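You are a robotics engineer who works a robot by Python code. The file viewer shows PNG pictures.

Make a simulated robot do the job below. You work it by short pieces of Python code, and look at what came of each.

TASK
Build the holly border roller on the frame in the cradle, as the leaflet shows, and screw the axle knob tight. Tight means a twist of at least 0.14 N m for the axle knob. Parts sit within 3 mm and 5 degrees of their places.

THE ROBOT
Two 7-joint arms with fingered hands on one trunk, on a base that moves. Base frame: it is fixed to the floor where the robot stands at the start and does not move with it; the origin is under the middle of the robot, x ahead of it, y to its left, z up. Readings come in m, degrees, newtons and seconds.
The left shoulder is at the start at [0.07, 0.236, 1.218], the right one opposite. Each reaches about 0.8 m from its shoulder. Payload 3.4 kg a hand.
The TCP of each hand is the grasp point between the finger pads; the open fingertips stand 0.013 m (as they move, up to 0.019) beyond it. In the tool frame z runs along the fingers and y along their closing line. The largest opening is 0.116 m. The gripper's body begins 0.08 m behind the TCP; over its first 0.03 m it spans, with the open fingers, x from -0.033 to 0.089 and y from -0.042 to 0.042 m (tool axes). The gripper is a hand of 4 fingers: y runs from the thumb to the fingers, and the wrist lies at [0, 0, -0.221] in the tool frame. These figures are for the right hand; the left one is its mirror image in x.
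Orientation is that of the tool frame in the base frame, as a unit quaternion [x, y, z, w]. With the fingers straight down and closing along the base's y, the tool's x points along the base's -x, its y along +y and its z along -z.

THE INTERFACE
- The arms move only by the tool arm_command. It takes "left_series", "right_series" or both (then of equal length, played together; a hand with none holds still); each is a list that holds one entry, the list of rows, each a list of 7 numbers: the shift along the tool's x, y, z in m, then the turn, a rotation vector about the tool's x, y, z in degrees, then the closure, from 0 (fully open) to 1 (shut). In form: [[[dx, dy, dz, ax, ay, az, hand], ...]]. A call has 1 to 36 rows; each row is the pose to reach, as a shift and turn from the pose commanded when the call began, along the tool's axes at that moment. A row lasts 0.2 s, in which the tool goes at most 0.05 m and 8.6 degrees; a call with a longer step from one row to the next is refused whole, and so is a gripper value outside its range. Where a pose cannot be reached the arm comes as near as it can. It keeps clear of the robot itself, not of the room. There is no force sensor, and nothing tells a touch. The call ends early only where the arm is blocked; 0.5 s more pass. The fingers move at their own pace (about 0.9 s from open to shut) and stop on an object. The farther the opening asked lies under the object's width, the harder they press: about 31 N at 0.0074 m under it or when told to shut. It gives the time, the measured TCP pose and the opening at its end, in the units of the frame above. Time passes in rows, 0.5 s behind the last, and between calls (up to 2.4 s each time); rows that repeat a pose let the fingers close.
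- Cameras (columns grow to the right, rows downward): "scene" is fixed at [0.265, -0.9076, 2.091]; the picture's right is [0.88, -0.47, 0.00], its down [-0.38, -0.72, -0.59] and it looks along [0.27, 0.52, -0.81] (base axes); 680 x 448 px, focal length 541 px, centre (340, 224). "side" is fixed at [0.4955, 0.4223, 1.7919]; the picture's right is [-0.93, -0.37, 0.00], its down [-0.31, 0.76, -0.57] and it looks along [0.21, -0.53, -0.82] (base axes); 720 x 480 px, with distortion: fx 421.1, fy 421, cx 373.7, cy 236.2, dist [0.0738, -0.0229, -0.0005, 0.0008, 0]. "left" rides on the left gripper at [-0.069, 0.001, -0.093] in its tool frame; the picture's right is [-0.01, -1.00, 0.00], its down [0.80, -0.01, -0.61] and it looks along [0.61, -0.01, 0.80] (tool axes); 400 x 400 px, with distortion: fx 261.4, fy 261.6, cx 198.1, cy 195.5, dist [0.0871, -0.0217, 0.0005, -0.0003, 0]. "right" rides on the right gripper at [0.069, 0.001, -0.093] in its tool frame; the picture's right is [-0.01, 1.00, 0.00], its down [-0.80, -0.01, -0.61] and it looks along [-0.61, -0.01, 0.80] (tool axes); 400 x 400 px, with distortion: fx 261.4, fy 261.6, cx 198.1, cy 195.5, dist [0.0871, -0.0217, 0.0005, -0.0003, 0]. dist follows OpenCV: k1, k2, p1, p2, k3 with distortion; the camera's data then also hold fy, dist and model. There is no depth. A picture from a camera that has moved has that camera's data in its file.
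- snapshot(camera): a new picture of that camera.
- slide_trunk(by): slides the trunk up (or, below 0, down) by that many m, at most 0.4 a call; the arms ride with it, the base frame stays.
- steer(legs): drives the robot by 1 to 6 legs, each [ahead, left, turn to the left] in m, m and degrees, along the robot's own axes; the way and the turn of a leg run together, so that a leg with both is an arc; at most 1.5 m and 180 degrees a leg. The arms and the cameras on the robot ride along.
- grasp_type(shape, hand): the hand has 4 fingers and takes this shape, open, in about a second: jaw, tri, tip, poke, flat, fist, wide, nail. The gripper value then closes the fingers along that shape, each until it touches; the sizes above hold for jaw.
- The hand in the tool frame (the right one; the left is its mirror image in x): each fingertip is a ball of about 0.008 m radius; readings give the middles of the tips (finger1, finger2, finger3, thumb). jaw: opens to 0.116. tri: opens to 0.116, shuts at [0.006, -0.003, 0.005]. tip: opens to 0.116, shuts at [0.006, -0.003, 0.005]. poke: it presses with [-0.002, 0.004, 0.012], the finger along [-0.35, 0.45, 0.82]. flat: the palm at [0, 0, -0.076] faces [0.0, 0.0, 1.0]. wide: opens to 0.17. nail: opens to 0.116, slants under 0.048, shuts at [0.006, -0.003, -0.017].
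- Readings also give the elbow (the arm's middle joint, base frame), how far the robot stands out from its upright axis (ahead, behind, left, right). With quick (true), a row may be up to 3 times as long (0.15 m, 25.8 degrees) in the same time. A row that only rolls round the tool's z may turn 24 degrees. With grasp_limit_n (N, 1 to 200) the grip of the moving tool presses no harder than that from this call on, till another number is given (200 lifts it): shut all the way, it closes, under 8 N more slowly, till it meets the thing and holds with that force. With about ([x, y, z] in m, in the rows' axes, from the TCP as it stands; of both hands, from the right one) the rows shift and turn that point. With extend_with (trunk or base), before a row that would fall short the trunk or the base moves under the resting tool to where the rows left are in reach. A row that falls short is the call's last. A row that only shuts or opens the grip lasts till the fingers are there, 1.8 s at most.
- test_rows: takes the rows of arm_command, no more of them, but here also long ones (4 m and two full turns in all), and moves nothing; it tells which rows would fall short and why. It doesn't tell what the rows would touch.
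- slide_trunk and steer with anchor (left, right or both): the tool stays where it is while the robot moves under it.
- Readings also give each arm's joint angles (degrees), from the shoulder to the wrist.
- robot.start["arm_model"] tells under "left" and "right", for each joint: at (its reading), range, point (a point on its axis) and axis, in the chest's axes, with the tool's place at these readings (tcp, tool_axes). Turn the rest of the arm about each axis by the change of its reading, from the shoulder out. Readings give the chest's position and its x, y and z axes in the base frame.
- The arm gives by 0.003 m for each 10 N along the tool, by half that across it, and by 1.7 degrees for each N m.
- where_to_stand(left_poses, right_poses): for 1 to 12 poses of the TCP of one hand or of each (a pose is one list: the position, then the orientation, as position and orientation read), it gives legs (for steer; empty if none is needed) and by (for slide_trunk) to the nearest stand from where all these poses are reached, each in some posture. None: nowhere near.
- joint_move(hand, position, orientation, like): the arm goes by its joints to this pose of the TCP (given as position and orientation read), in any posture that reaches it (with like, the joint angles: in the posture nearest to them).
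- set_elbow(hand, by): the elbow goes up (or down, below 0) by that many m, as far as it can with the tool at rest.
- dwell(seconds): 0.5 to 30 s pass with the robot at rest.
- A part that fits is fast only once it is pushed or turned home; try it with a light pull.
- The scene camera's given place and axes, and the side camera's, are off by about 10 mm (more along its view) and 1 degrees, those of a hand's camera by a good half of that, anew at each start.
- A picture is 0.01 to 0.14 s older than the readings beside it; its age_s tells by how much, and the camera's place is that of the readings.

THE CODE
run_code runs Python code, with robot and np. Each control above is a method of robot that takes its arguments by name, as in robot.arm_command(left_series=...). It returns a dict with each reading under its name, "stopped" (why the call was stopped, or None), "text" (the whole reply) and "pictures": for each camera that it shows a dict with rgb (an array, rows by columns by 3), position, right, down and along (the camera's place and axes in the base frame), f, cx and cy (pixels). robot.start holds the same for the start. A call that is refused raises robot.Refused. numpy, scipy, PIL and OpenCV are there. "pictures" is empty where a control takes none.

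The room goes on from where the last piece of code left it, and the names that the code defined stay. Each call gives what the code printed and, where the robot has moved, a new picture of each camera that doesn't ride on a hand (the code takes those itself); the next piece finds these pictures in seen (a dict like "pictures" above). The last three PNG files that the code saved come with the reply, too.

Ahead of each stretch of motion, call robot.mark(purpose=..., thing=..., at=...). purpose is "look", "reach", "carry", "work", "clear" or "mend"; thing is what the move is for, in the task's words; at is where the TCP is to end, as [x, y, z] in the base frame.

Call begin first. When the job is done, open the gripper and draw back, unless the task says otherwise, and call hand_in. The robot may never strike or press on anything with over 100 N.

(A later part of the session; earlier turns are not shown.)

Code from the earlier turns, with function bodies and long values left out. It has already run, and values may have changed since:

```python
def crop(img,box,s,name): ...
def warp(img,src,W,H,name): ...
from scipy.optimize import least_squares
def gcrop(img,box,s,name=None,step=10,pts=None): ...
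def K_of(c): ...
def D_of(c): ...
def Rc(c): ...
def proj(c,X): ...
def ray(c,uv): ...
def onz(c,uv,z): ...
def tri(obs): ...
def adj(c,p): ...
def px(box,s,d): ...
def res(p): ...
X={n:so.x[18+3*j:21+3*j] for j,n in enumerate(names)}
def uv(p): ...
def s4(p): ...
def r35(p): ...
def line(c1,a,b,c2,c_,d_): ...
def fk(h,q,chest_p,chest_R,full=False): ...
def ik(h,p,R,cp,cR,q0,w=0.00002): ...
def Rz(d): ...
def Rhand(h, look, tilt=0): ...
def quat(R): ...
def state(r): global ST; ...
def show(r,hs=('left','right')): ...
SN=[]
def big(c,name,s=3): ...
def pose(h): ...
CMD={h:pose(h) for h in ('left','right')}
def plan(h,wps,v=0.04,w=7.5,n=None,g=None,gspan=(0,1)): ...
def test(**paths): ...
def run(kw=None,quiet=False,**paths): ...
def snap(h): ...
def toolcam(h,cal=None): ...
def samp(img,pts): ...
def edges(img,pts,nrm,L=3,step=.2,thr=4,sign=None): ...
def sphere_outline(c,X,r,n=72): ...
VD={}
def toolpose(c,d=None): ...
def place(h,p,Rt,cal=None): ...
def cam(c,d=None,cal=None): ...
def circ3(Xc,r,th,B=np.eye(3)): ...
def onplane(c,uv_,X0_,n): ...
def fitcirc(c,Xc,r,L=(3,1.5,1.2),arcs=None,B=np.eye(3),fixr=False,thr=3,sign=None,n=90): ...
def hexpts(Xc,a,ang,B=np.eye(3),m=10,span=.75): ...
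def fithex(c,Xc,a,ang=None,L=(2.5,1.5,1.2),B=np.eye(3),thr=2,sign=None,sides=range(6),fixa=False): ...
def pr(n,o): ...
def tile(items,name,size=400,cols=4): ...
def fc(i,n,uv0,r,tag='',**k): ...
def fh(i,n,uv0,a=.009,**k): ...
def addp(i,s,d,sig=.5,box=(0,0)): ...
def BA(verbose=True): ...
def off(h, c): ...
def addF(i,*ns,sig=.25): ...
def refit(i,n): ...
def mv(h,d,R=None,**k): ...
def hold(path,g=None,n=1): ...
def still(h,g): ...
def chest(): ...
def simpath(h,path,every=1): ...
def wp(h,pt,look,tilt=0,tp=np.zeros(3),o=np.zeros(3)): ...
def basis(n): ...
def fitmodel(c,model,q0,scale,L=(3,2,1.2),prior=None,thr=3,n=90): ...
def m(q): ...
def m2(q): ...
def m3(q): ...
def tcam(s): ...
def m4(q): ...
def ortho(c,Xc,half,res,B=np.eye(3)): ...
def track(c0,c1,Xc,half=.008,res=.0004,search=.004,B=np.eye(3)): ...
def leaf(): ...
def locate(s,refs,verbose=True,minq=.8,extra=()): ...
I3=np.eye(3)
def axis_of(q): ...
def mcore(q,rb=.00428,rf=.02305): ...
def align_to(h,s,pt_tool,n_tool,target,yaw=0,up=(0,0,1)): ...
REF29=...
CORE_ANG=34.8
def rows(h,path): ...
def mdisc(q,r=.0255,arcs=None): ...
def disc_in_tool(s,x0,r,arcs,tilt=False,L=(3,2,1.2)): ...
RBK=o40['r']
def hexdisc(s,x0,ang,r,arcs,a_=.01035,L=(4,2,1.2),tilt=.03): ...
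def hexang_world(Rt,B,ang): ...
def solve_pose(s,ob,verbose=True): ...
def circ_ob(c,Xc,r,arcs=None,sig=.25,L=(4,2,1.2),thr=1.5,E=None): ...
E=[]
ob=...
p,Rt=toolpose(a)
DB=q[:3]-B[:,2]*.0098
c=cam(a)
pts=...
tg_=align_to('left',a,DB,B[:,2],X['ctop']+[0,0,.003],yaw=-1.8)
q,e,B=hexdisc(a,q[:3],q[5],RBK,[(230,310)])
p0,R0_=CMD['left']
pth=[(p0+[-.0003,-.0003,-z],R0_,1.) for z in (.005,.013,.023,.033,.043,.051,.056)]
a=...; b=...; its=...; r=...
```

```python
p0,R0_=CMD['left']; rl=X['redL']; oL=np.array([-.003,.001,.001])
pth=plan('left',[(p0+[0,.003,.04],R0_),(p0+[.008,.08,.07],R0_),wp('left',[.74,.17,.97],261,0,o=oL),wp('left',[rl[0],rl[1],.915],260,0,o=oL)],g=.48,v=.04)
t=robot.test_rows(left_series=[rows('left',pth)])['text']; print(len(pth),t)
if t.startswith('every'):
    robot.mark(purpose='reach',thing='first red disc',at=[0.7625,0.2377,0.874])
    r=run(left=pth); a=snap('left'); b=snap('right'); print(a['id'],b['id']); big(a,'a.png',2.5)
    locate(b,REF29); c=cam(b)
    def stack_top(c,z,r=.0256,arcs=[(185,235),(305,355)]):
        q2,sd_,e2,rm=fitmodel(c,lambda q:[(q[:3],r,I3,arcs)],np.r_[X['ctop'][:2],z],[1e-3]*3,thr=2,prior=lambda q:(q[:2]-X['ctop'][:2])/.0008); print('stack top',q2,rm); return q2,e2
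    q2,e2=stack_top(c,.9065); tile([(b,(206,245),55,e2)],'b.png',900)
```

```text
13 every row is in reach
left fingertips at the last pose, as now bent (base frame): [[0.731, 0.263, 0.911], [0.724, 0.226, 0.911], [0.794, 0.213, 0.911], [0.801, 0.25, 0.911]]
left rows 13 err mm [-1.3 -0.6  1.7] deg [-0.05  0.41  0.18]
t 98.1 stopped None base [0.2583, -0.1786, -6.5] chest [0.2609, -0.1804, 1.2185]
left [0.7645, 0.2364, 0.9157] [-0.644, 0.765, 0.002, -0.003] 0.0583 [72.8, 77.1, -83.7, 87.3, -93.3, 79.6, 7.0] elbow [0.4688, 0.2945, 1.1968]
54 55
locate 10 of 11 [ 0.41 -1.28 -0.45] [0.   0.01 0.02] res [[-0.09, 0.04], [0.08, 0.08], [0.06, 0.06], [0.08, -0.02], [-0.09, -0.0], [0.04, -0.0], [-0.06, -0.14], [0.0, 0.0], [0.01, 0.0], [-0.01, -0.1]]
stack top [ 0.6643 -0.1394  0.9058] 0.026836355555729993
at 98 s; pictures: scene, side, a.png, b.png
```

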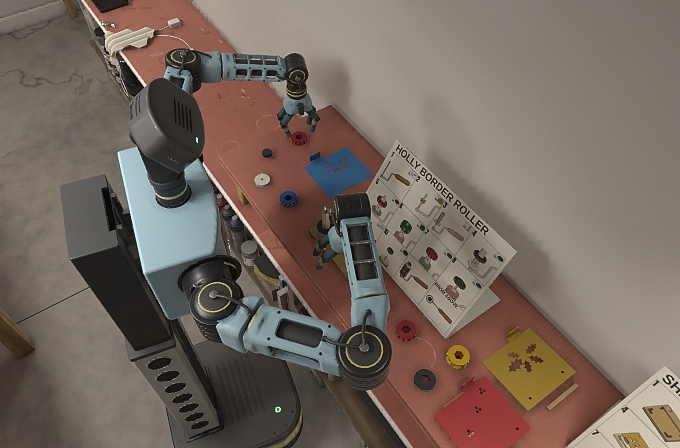

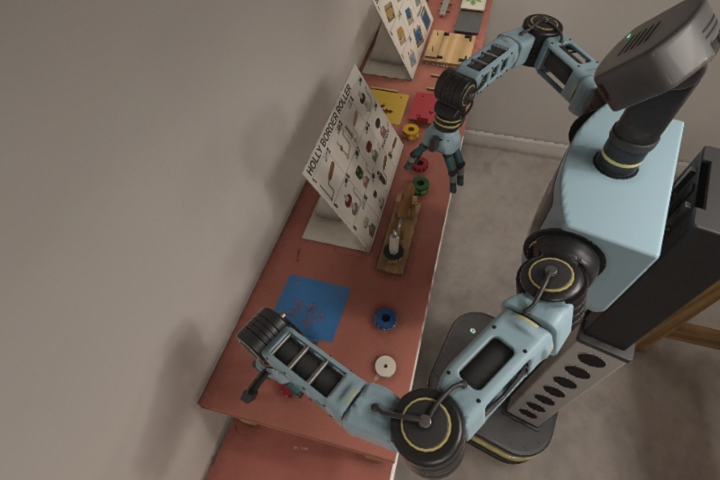

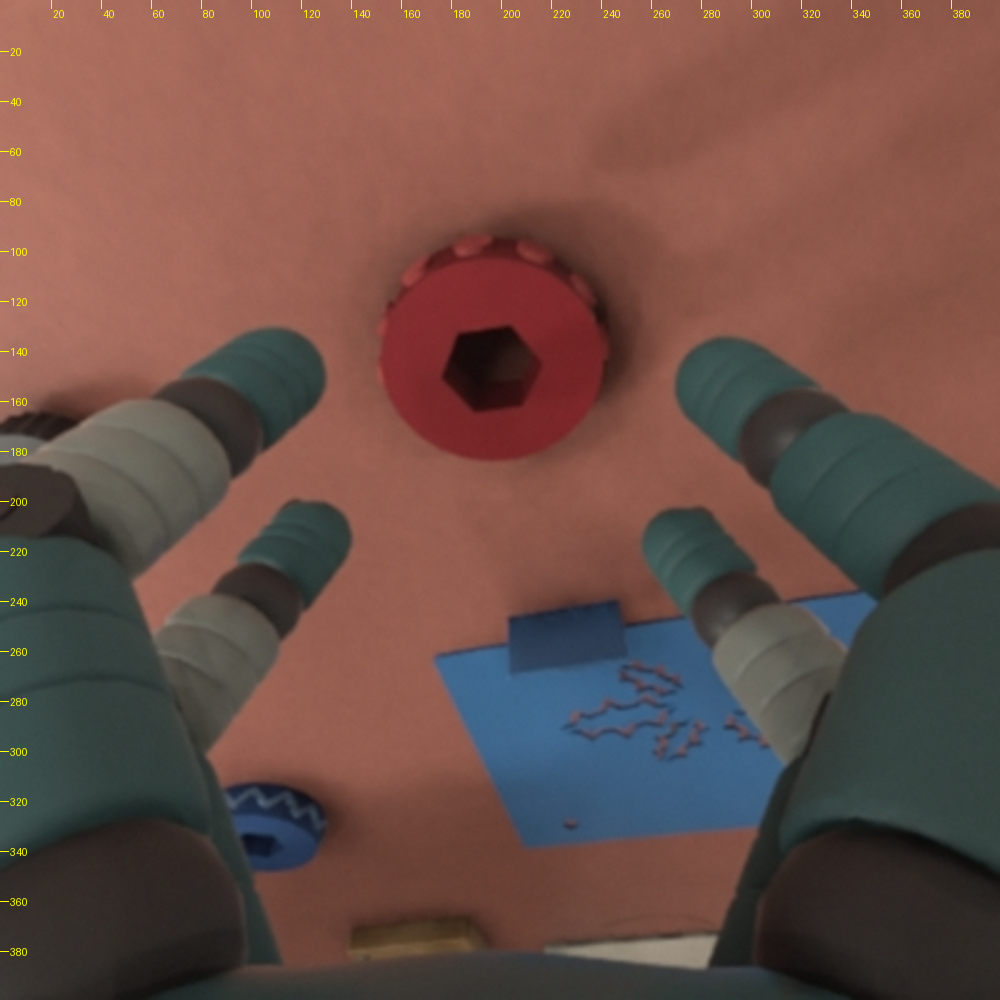

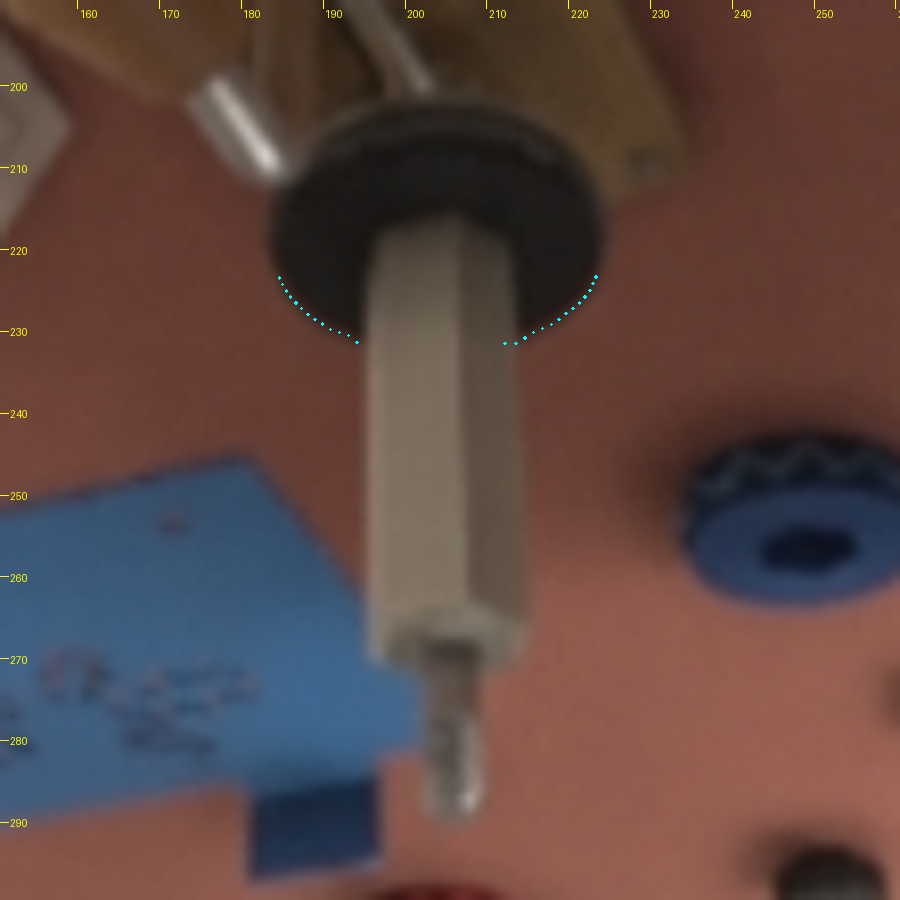

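```python
c=cam(SN[52]); o=fithex(c,X['ctop'],.0085,35,sides=[0,1,2],L=(6,3,1.5)); pr('core',o); its=[(SN[52],(198,290),55,o['e'])]; CORE_ANG=o['ang'] if abs(o['ang']-35)<6 else CORE_ANG
c=cam(SN[54]); o=fithex(c,onz(c,[(196.5,147.5)],X['redL'][2])[0],.0103,30); pr('red',o); o2=fitcirc(c,o['X'],.0255,arcs=[(195,345)]); pr('rim',o2); RRD=o2['r']; ARD=o['a']
its.append((SN[54],(197,140),55,np.vstack([o['e'],o2['e']]))); tile(its,'b.png',600)
oL=off('left',SN[54]); print(oL)
pth=plan('left',[wp('left',np.r_[o['X'][:2],.8737],260,0,o=oL)],v=.016)
r=run(left=pth); a=snap('left')
q,e,B=hexdisc(a,[0,0,.0017],10,RRD,[(195,345)],a_=ARD); its=[(a,(200,180),90,e)]
if np.linalg.norm(q[:2])<.0025 and q[2]<.0032:
    r=run(left=still('left',1.)*9,kw=dict(grasp_limit_n=7)); print(r['left_fingertips']); a=snap('left')
    q,e,B=hexdisc(a,q[:3],q[5],RRD,[(230,310)],a_=ARD); its.append((a,(200,180),90,e))
tile(its,'a.png',700)
```

```text
core {'X': array([ 0.6652, -0.1374,  0.9723]), 'a': np.float64(0.0083), 'ang': np.float64(35.0859), 'uv': array([196.0673, 294.1494]), 'rms': np.float64(0.1013), 'n': np.int64(30), 'cost': np.float64(3.2686)}
red {'X': array([0.7624, 0.2367, 0.8722]), 'a': np.float64(0.0103), 'ang': np.float64(30.2779), 'uv': array([196.2807, 147.9311]), 'rms': np.float64(0.0736), 'n': np.int64(60), 'cost': np.float64(0.2944)}
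rim {'X': array([0.7623, 0.2368, 0.8722]), 'r': np.float64(0.0256), 'uv': array([196.1646, 147.7669]), 'rms': np.float64(0.0903), 'n': np.int64(37)}
[-0.0016 -0.001   0.0007]
left rows 4 err mm [-2.2  0.5  1.1] deg [0.04 0.48 0.18]
t 99.4 stopped None base [0.2583, -0.1786, -6.5] chest [0.2607, -0.1811, 1.2196]
left [0.7617, 0.2382, 0.8741] [-0.644, 0.765, 0.003, -0.003] 0.0583 [71.1, 75.2, -88.7, 84.4, -93.2, 72.9, 6.4] elbow [0.4763, 0.2903, 1.1888]
disc in tool [ 0.0007 -0.0003  0.0007] tilt [ 0.24 -0.38] hex 9.7 rms 0.08 96
left rows 9 err mm [-2.3  0.6  1.1] deg [-0.06  0.25  0.18]
t 102.2 stopped None base [0.2583, -0.1786, -6.5] chest [0.2606, -0.1811, 1.2196]
left [0.7616, 0.2383, 0.8741] [-0.644, 0.765, 0.001, -0.002] 0.0371 [71.1, 75.3, -88.7, 84.5, -93.2, 72.8, 6.4] elbow [0.4763, 0.2903, 1.1888]
[[-0.0186, 0.0271, 0.004], [0.0191, 0.0274, 0.0048], [0.0186, -0.0254, 0.0038], [-0.0191, -0.0247, 0.0034]]
disc in tool [0.0006 0.0002 0.0001] tilt [-0.12 -0.92] hex 10.5 rms 0.09 77
at 102 s; pictures: scene, side, b.png, a.png
```

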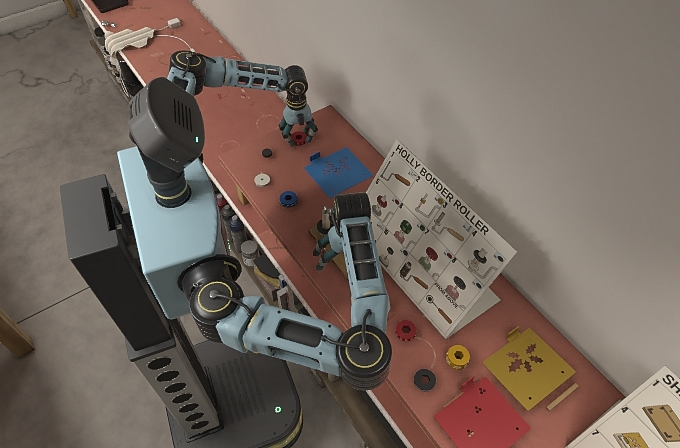

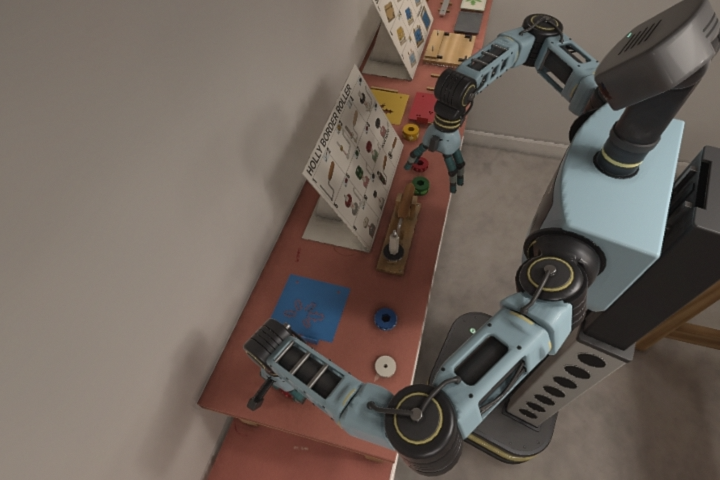

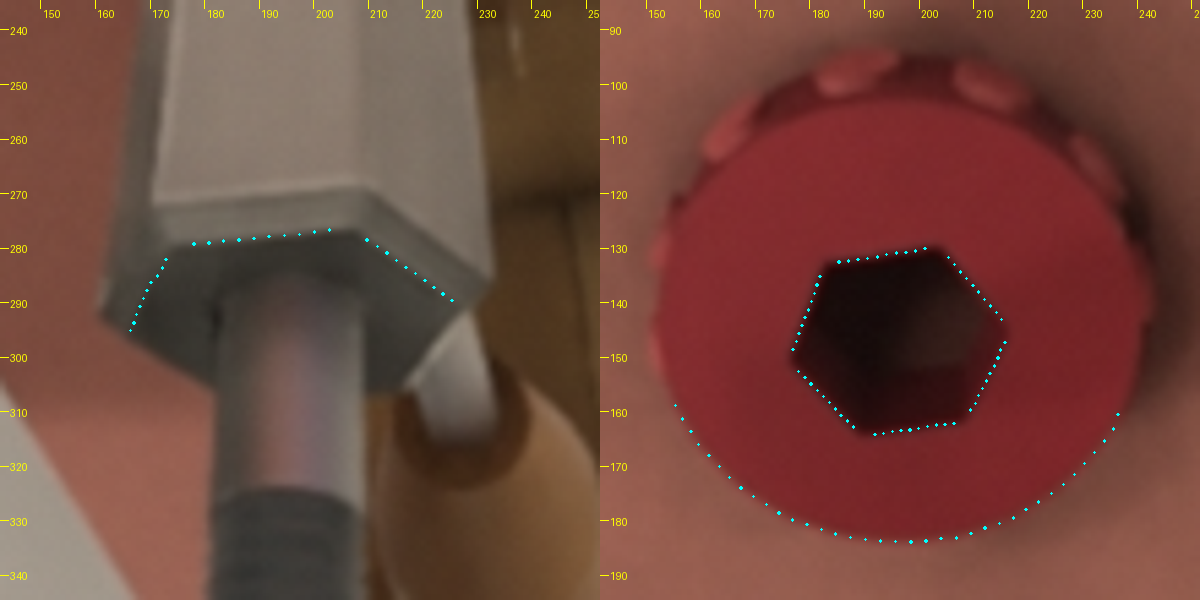

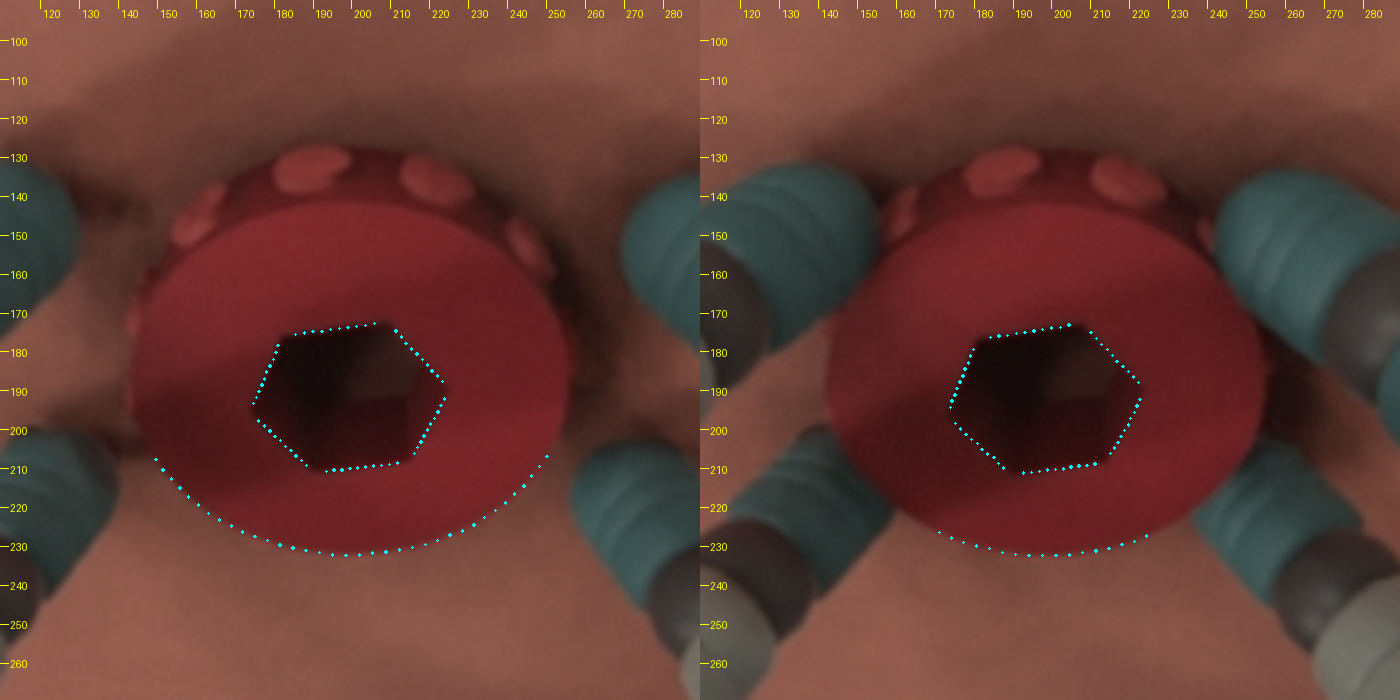

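```python
TH=.0135; DB=q[:3]-B[:,2]*TH; oL=off('left',SN[46]); print(oL); ct=X['ctop']
p,Rt=toolpose(a); lk=260+(CORE_ANG-hexang_world(Rt,B,q[5])); print(lk)
p0,R0_=CMD['left']
pth=[(p0+[0,0,.003],R0_,1.)]
pth+=plan('left',[(p0+[-.002,-.006,.04],R0_),wp('left',[.705,.02,1.012],263,0,DB,oL),wp('left',[ct[0]+.003,ct[1]+.02,1.018],lk,0,DB,oL),wp('left',[ct[0],ct[1],1.008],lk,0,DB,oL)],v=.036)
pth+=[wp('left',[ct[0],ct[1],z],lk,0,DB,oL)+(1.,) for z in (1.0,.989,.981,.9765)]
t=robot.test_rows(left_series=[rows('left',pth)])['text']; print(len(pth),t)
def at_core(s,q,rr,aa,TH,stack_z=None,stack_r=.0256,tiparc=[(180,360)]):
    VD[s['id']]=np.zeros(6); c=cam(s); E=[]
    ob=[circ_ob(c,X['tip'],.003,tiparc,.4,E=E),circ_ob(c,X['s1'],.0037,E=E,L=(3,1.5,1.2))]
    solve_pose(s,ob); q,e,B=hexdisc(s,q[:3],q[5],rr,[(230,310)],a_=aa); p,Rt=toolpose(s); DB=q[:3]-B[:,2]*TH
    print('disc bottom - core top',(p+Rt@DB-X['ctop'])*1e3,'hex',hexang_world(Rt,B,q[5]),'normal',Rt@B[:,2])
    c=cam(s); pts=np.vstack(E+[e,proj(c,hexpts(X['ctop'],.0085,CORE_ANG)[0])]+([proj(c,hexpts(np.r_[X['ctop'][:2],stack_z],.0098,CORE_ANG)[0])] if stack_z else []))
    return q,B,DB,pts
if t.startswith('every'):
    robot.mark(purpose='carry',thing='first red disc',at=[0.664,-0.139,0.921])
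    r=run(left=pth); print(r['left_fingertips']); a=snap('left'); b=snap('right'); print(a['id'],b['id'])
    q,B,DB,pts=at_core(a,q,RRD,ARD,TH,.9058); tile([(a,(200,150),90,pts)],'a.png',1100); tile([(b,(206,265),45,None)],'b.png',700)
```

```text
[-0.0029 -0.0001  0.0008]
264.4048623968023
19 every row is in reach
left fingertips at the last pose, as now bent (base frame): [[0.64, -0.116, 0.987], [0.636, -0.154, 0.986], [0.689, -0.159, 0.987], [0.692, -0.121, 0.987]]
left rows 19 err mm [-2.2  1.6  1.9] deg [0.01 0.16 0.  ]
t 107.5 stopped None base [0.2583, -0.1786, -6.5] chest [0.2623, -0.1809, 1.2196]
left [0.6653, -0.1373, 0.9913] [-0.672, 0.741, 0.001, -0.001] 0.0368 [85.7, 37.4, -86.6, 115.1, -92.7, 92.2, 78.5] elbow [0.6005, 0.161, 1.2027]
[[-0.0186, 0.0271, 0.004], [0.0191, 0.0274, 0.0048], [0.0186, -0.0254, 0.0038], [-0.0191, -0.0247, 0.0034]]
58 59
  r 0.00317 rms 0.05 shift [0.  0.9 0. ]
  r 0.00374 rms 0.07 shift [-0.4  0.6  0. ]
pose fix [ 0.14 -0.61  0.31] [ 0.   -0.05 -0.01] res [[-0.33, 0.14], [0.25, -0.05]]
disc in tool [0.0006 0.0003 0.0003] tilt [ 0.68 -0.92] hex 11.5 rms 0.13 76
disc bottom - core top [0.6177 0.795  4.6675] hex 35.92100864419861 normal [-0.0118 -0.0159  0.9998]
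at 108 s; pictures: scene, side, a.png, b.png
```

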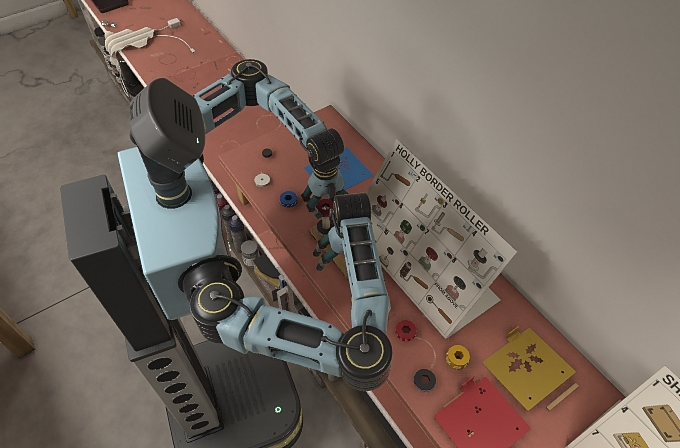

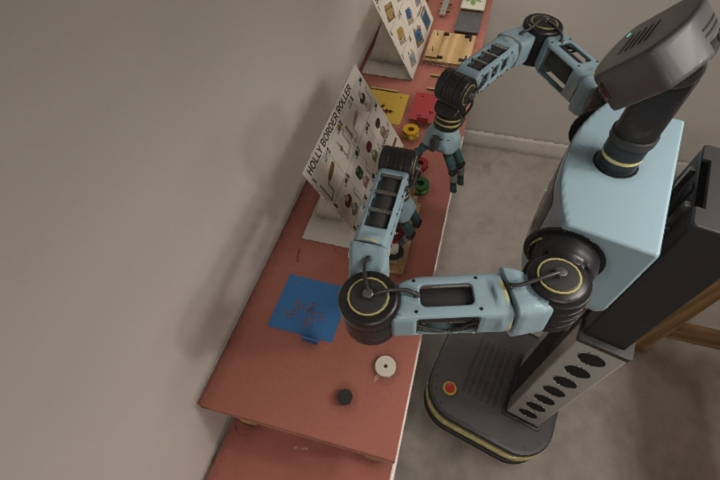

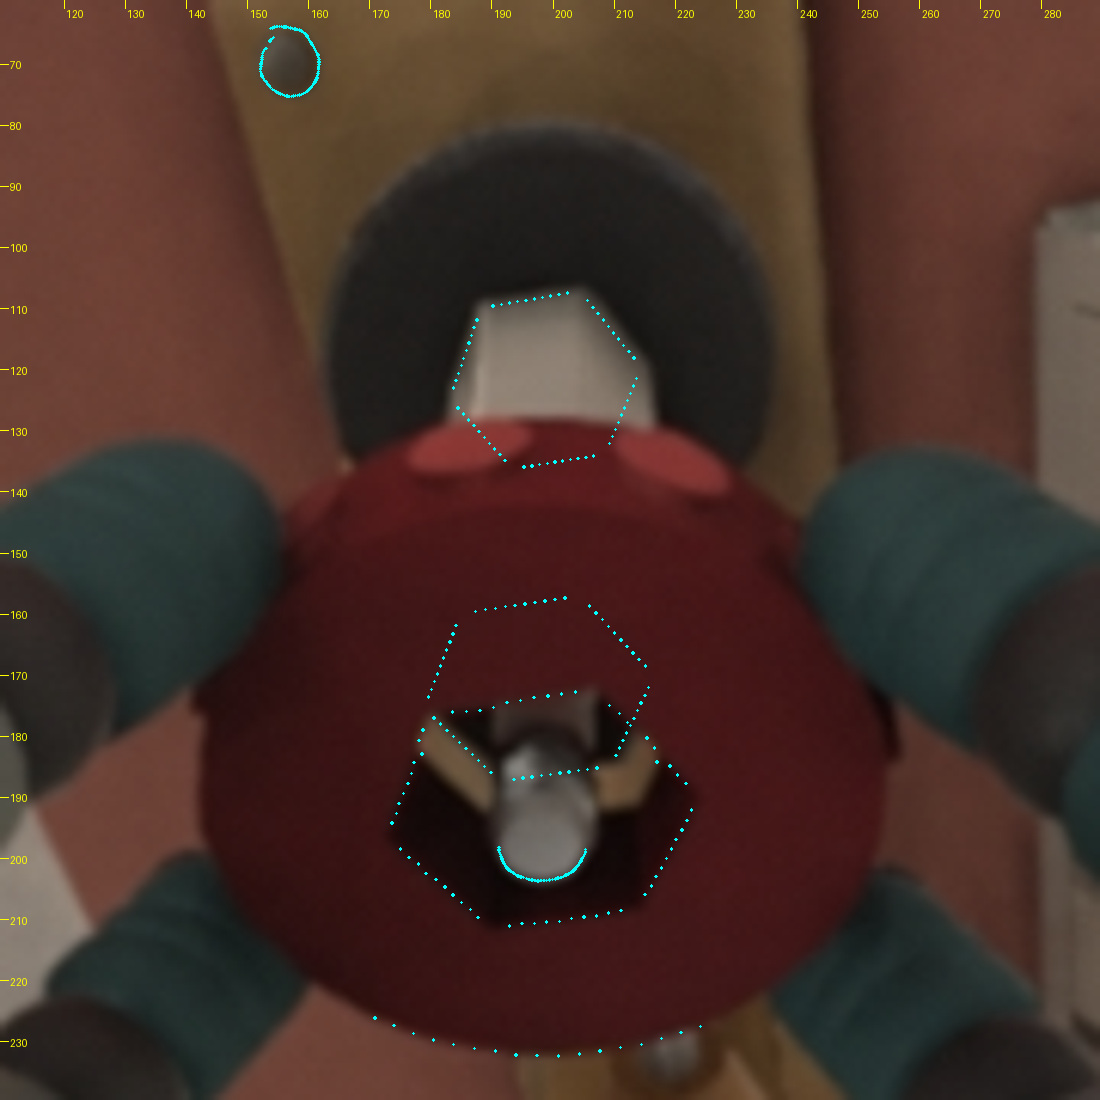

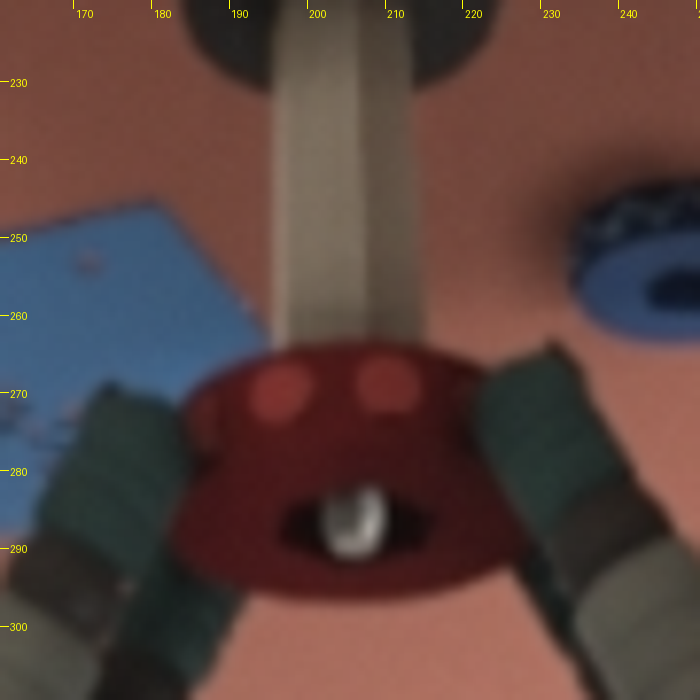

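```python
nn=(B[:,2]+[0,0,-1])/2; nn/=np.linalg.norm(nn)
tg_=align_to('left',a,DB,nn,X['ctop']+[0,0,.003],yaw=-.8)
pth=[(tg_[0]+[0,0,-z],tg_[1],1.) for z in (0,.0015,.0035,.006,.009,.013)]
r=run(left=pth); print(r['left_fingertips']); a=snap('left'); b=snap('right')
tile([(a,(200,170),80,e),(b,(206,265),40,None)],'a.png',750)
```

```text
left rows 6 err mm [-2.9  1.8  1.3] deg [0.11 0.29 0.32]
t 109.4 stopped None base [0.2583, -0.1786, -6.5] chest [0.2623, -0.1809, 1.2196]
left [0.664, -0.1378, 0.976] [-0.669, 0.744, 0.001, -0.006] 0.0374 [84.0, 37.6, -87.6, 115.0, -94.4, 90.5, 77.7] elbow [0.6021, 0.1614, 1.1946]
[[-0.0183, 0.0263, 0.0043], [0.0195, 0.0263, 0.0032], [0.0186, -0.0254, 0.0038], [-0.0191, -0.0247, 0.0034]]
at 109 s; pictures: scene, side, a.png
```

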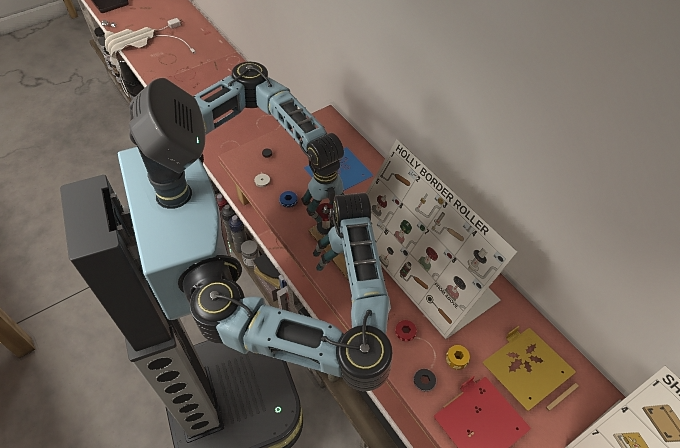

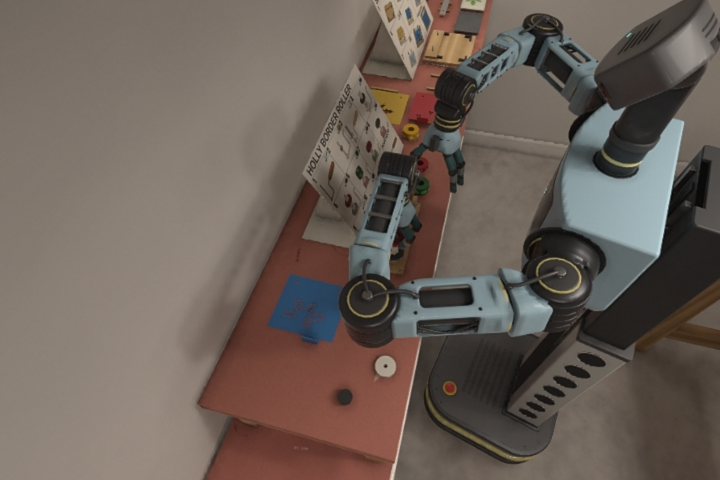

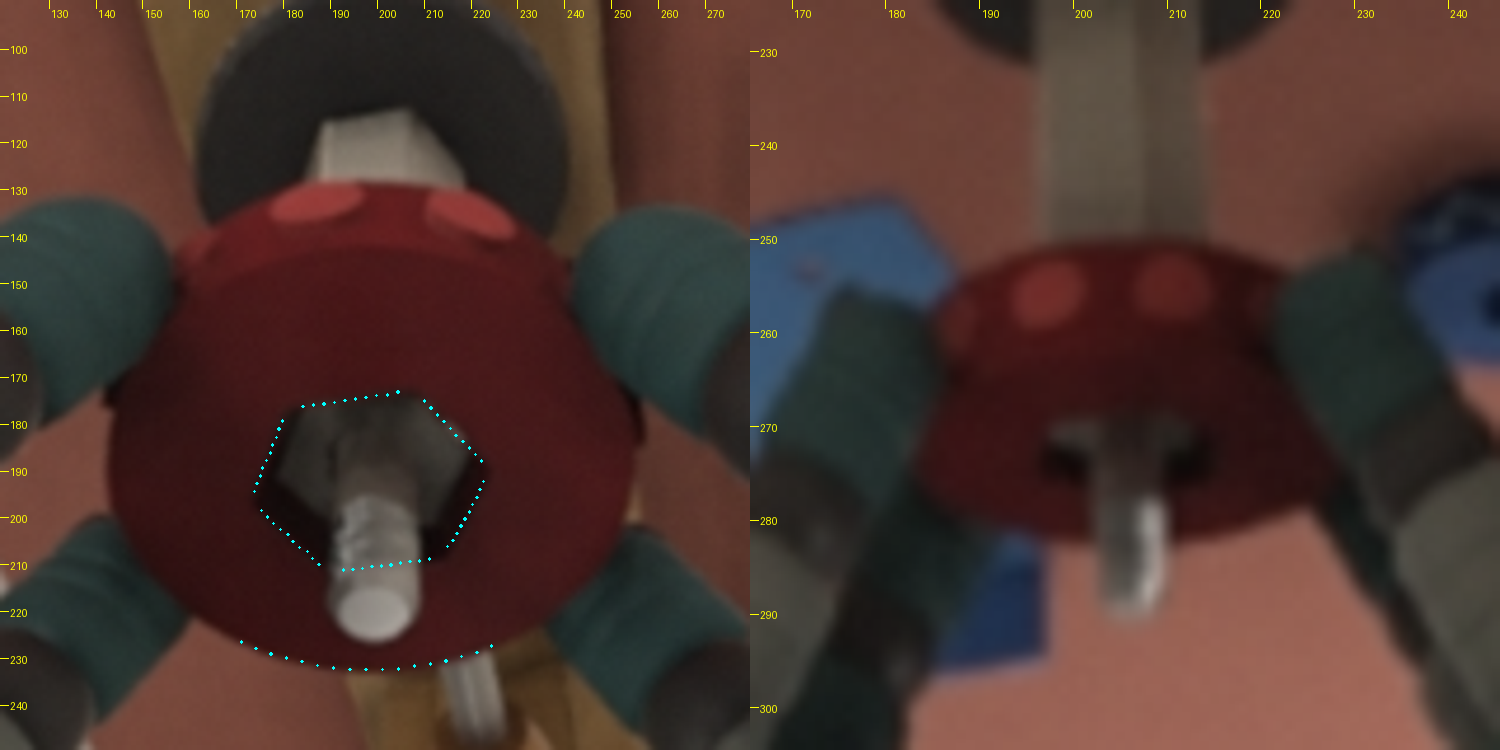

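```python
p0,R0_=CMD['left']
pth=[(p0+[0,-.0003,-z],R0_,1.) for z in (.005,.013,.023,.033,.043,.051,.0548)]
r=run(left=pth); a=snap('left'); b=snap('right')
robot.mark(purpose='clear',thing='first red disc',at=[0.664,-0.139,0.921])
its=[(a,(200,180),110,None),(b,(206,235),55,None)]
if not r['stopped']:
    r=run(left=still('left',.52)); a=snap('left'); b=snap('right'); print(a['id'],b['id']); its+=[(a,(200,180),110,None),(b,(206,235),55,None)]
    o=fithex(cam(a),X['ctop'],.0085,35,sides=[0,1,2],L=(6,3,1.5)); pr('core',o)
    locate(b,REF29); q2,e2=stack_top(cam(b),.9195)
tile(its,'a.png',650,2)
he=tri([(cam(SN[3]),(737/3,352/3)),(cam(SN[29]),(270/3,245/3)),(cam(SN[46]),(707/3,950/3))]); print('handle end',he,X['green'],X['redR'],X['blackR'])
```

```text
left rows 7 err mm [-2.6 -0.2  1.2] deg [0.19 0.2  0.32]
t 111.4 stopped None base [0.2583, -0.1786, -6.5] chest [0.2623, -0.1806, 1.2196]
left [0.6643, -0.1401, 0.9211] [-0.669, 0.744, 0.001, -0.005] 0.037 [78.7, 36.8, -91.9, 113.0, -101.3, 85.3, 77.2] elbow [0.5968, 0.1566, 1.1724]
left rows 1 err mm [-3.5  0.8  1.3] deg [0.03 0.21 0.32]
t 112.4 stopped None base [0.2583, -0.1786, -6.5] chest [0.2623, -0.181, 1.2196]
left [0.6634, -0.1391, 0.9212] [-0.669, 0.744, 0.0, -0.006] 0.0564 [78.7, 36.7, -91.9, 113.0, -101.3, 85.2, 77.2] elbow [0.5968, 0.1566, 1.1724]
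64 65
core {'X': array([ 0.6642, -0.1371,  0.9723]), 'a': np.float64(0.0084), 'ang': np.float64(34.9431), 'uv': array([197.6973, 296.5548]), 'rms': np.float64(0.0734), 'n': np.int64(30), 'cost': np.float64(3.3181)}
locate 8 of 11 [ 0.17 -0.88 -0.58] [0.   0.04 0.02] res [[-0.01, 0.12], [0.25, 0.09], [0.1, -0.13], [-0.03, 0.02], [-0.32, -0.5], [-0.03, 0.02], [0.01, -0.01], [0.06, -0.01]]
stack top [ 0.6642 -0.1393  0.9191] 0.10791448169538695
handle end [ 0.687  -0.3428  0.9391] [ 0.6744 -0.4021  0.8867] [ 0.7035 -0.4929  0.8722] [ 0.6754 -0.6199  0.8677]
at 112 s; pictures: scene, side, a.png
```

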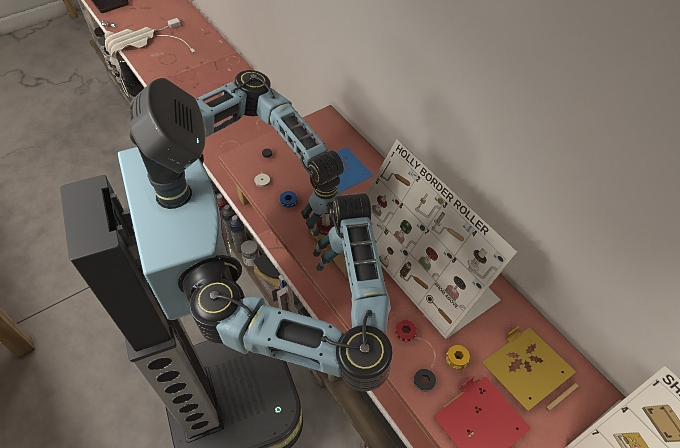

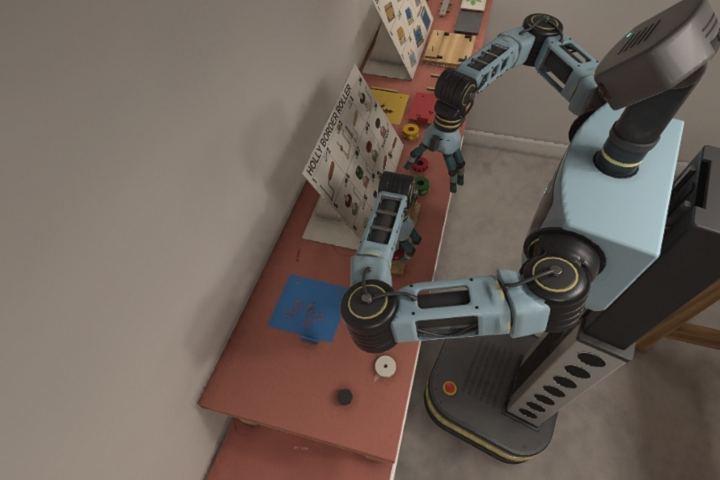

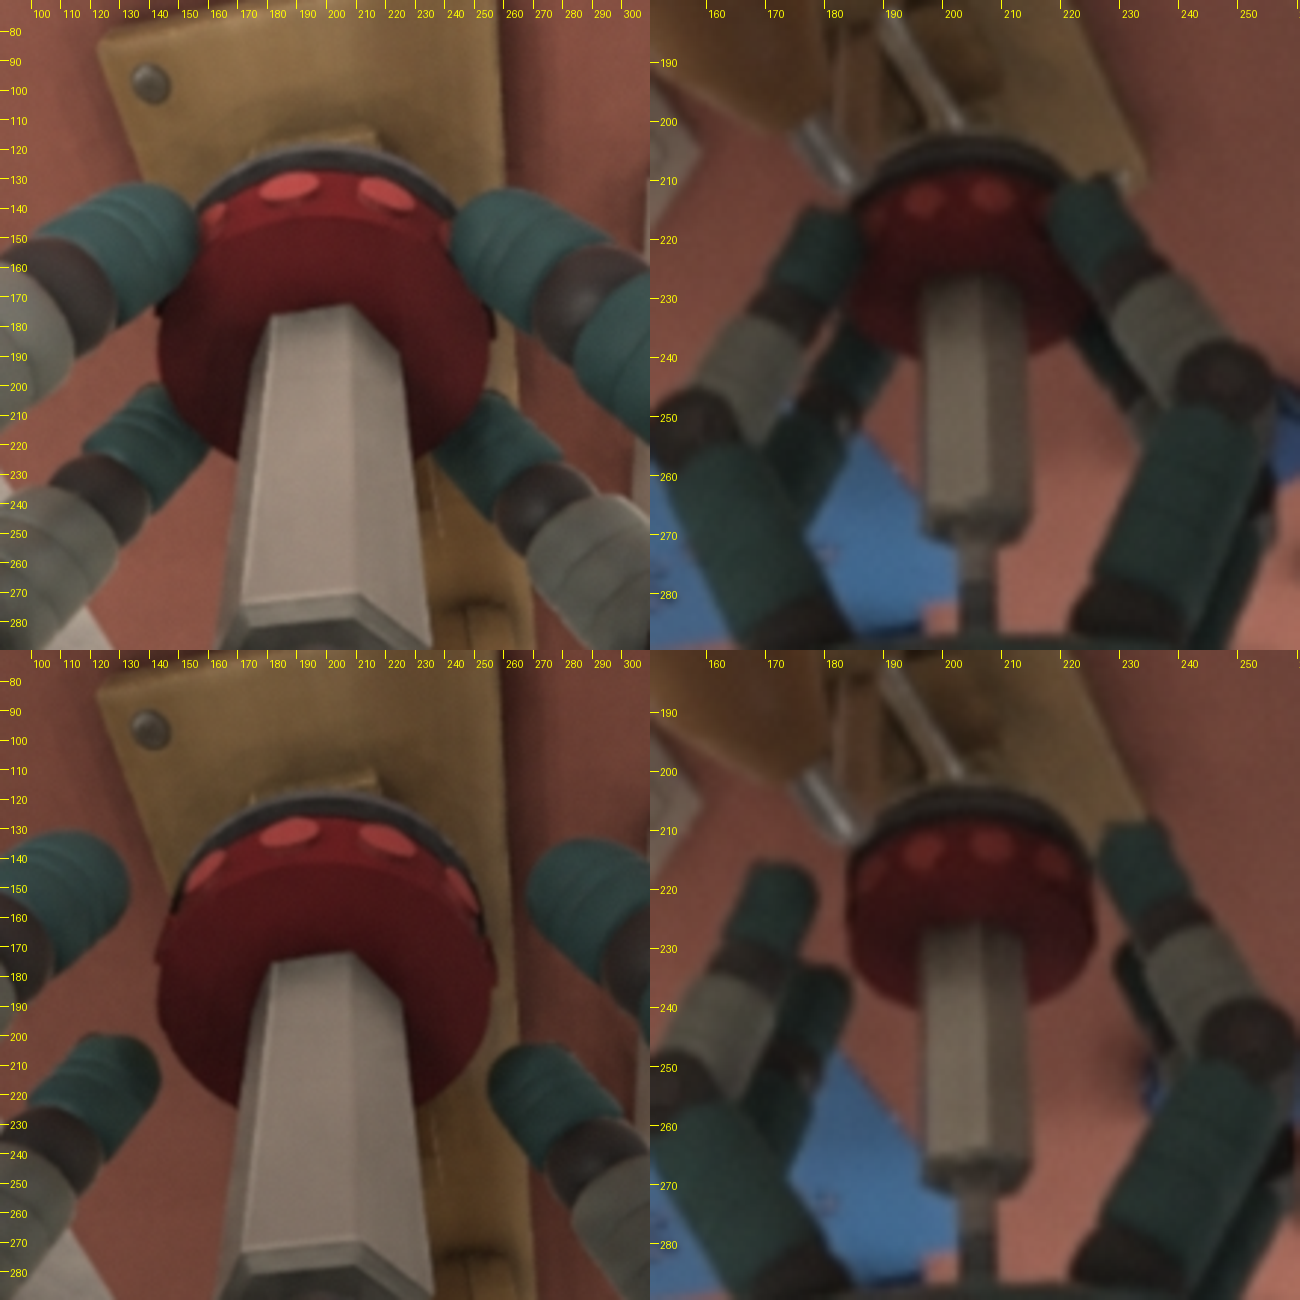

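```python
p0,R0_=CMD['left']; gr=X['green']; oR=np.array([0,0,0.])
pthL=plan('left',[(p0+[0,.002,.04],R0_),(p0+[-.002,.07,.085],R0_),wp('left',[.64,.035,1.025],278,-10)],v=.035)
pthR=plan('right',[wp('right',[.655,-.385,1.0],79,-3),wp('right',[gr[0],gr[1],.935],80,0)],n=len(pthL),g=.46)
t=robot.test_rows(left_series=[rows('left',pthL)],right_series=[rows('right',pthR)])['text']; print(len(pthL),t)
if t.startswith('every'):
    robot.mark(purpose='reach',thing='green disc',at=[0.674,-0.402,0.879])
    r=run(left=pthL,right=pthR); a=snap('left'); b=snap('right'); print(a['id'],b['id']); big(a,'a.png',3); big(b,'b.png',3)
```

```text
8 every row is in reach
left fingertips at the last pose, as now bent (base frame): [[0.599, 0.049, 1.019], [0.604, 0.012, 1.025], [0.676, 0.022, 1.026], [0.671, 0.059, 1.019]]
right fingertips at the last pose, as now bent (base frame): [[0.606, -0.409, 0.93], [0.613, -0.372, 0.93], [0.743, -0.395, 0.93], [0.736, -0.432, 0.93]]
left rows 8 err mm [-2.5 -0.1  2. ] deg [ 0.08  0.05 -0.03]
right rows 8 err mm [ 0.7 -1.1  0.1] deg [-0.05  0.41  0.18]
t 115.4 stopped None base [0.2583, -0.1786, -6.5] chest [0.2611, -0.1808, 1.219]
left [0.6375, 0.0349, 1.027] [0.752, -0.654, 0.065, 0.057] 0.0558 [82.9, 84.6, -77.0, 134.2, -82.2, 85.7, 64.2] elbow [0.4381, 0.307, 1.2207]
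right [0.6751, -0.4032, 0.9351] [-0.644, 0.765, 0.002, -0.003] 0.0616 [83.6, 49.1, -93.6, 109.9, -96.8, 83.6, 64.6] elbow [0.4757, -0.6296, 1.1965]
66 67
at 115 s; pictures: scene, side, a.png, b.png
```

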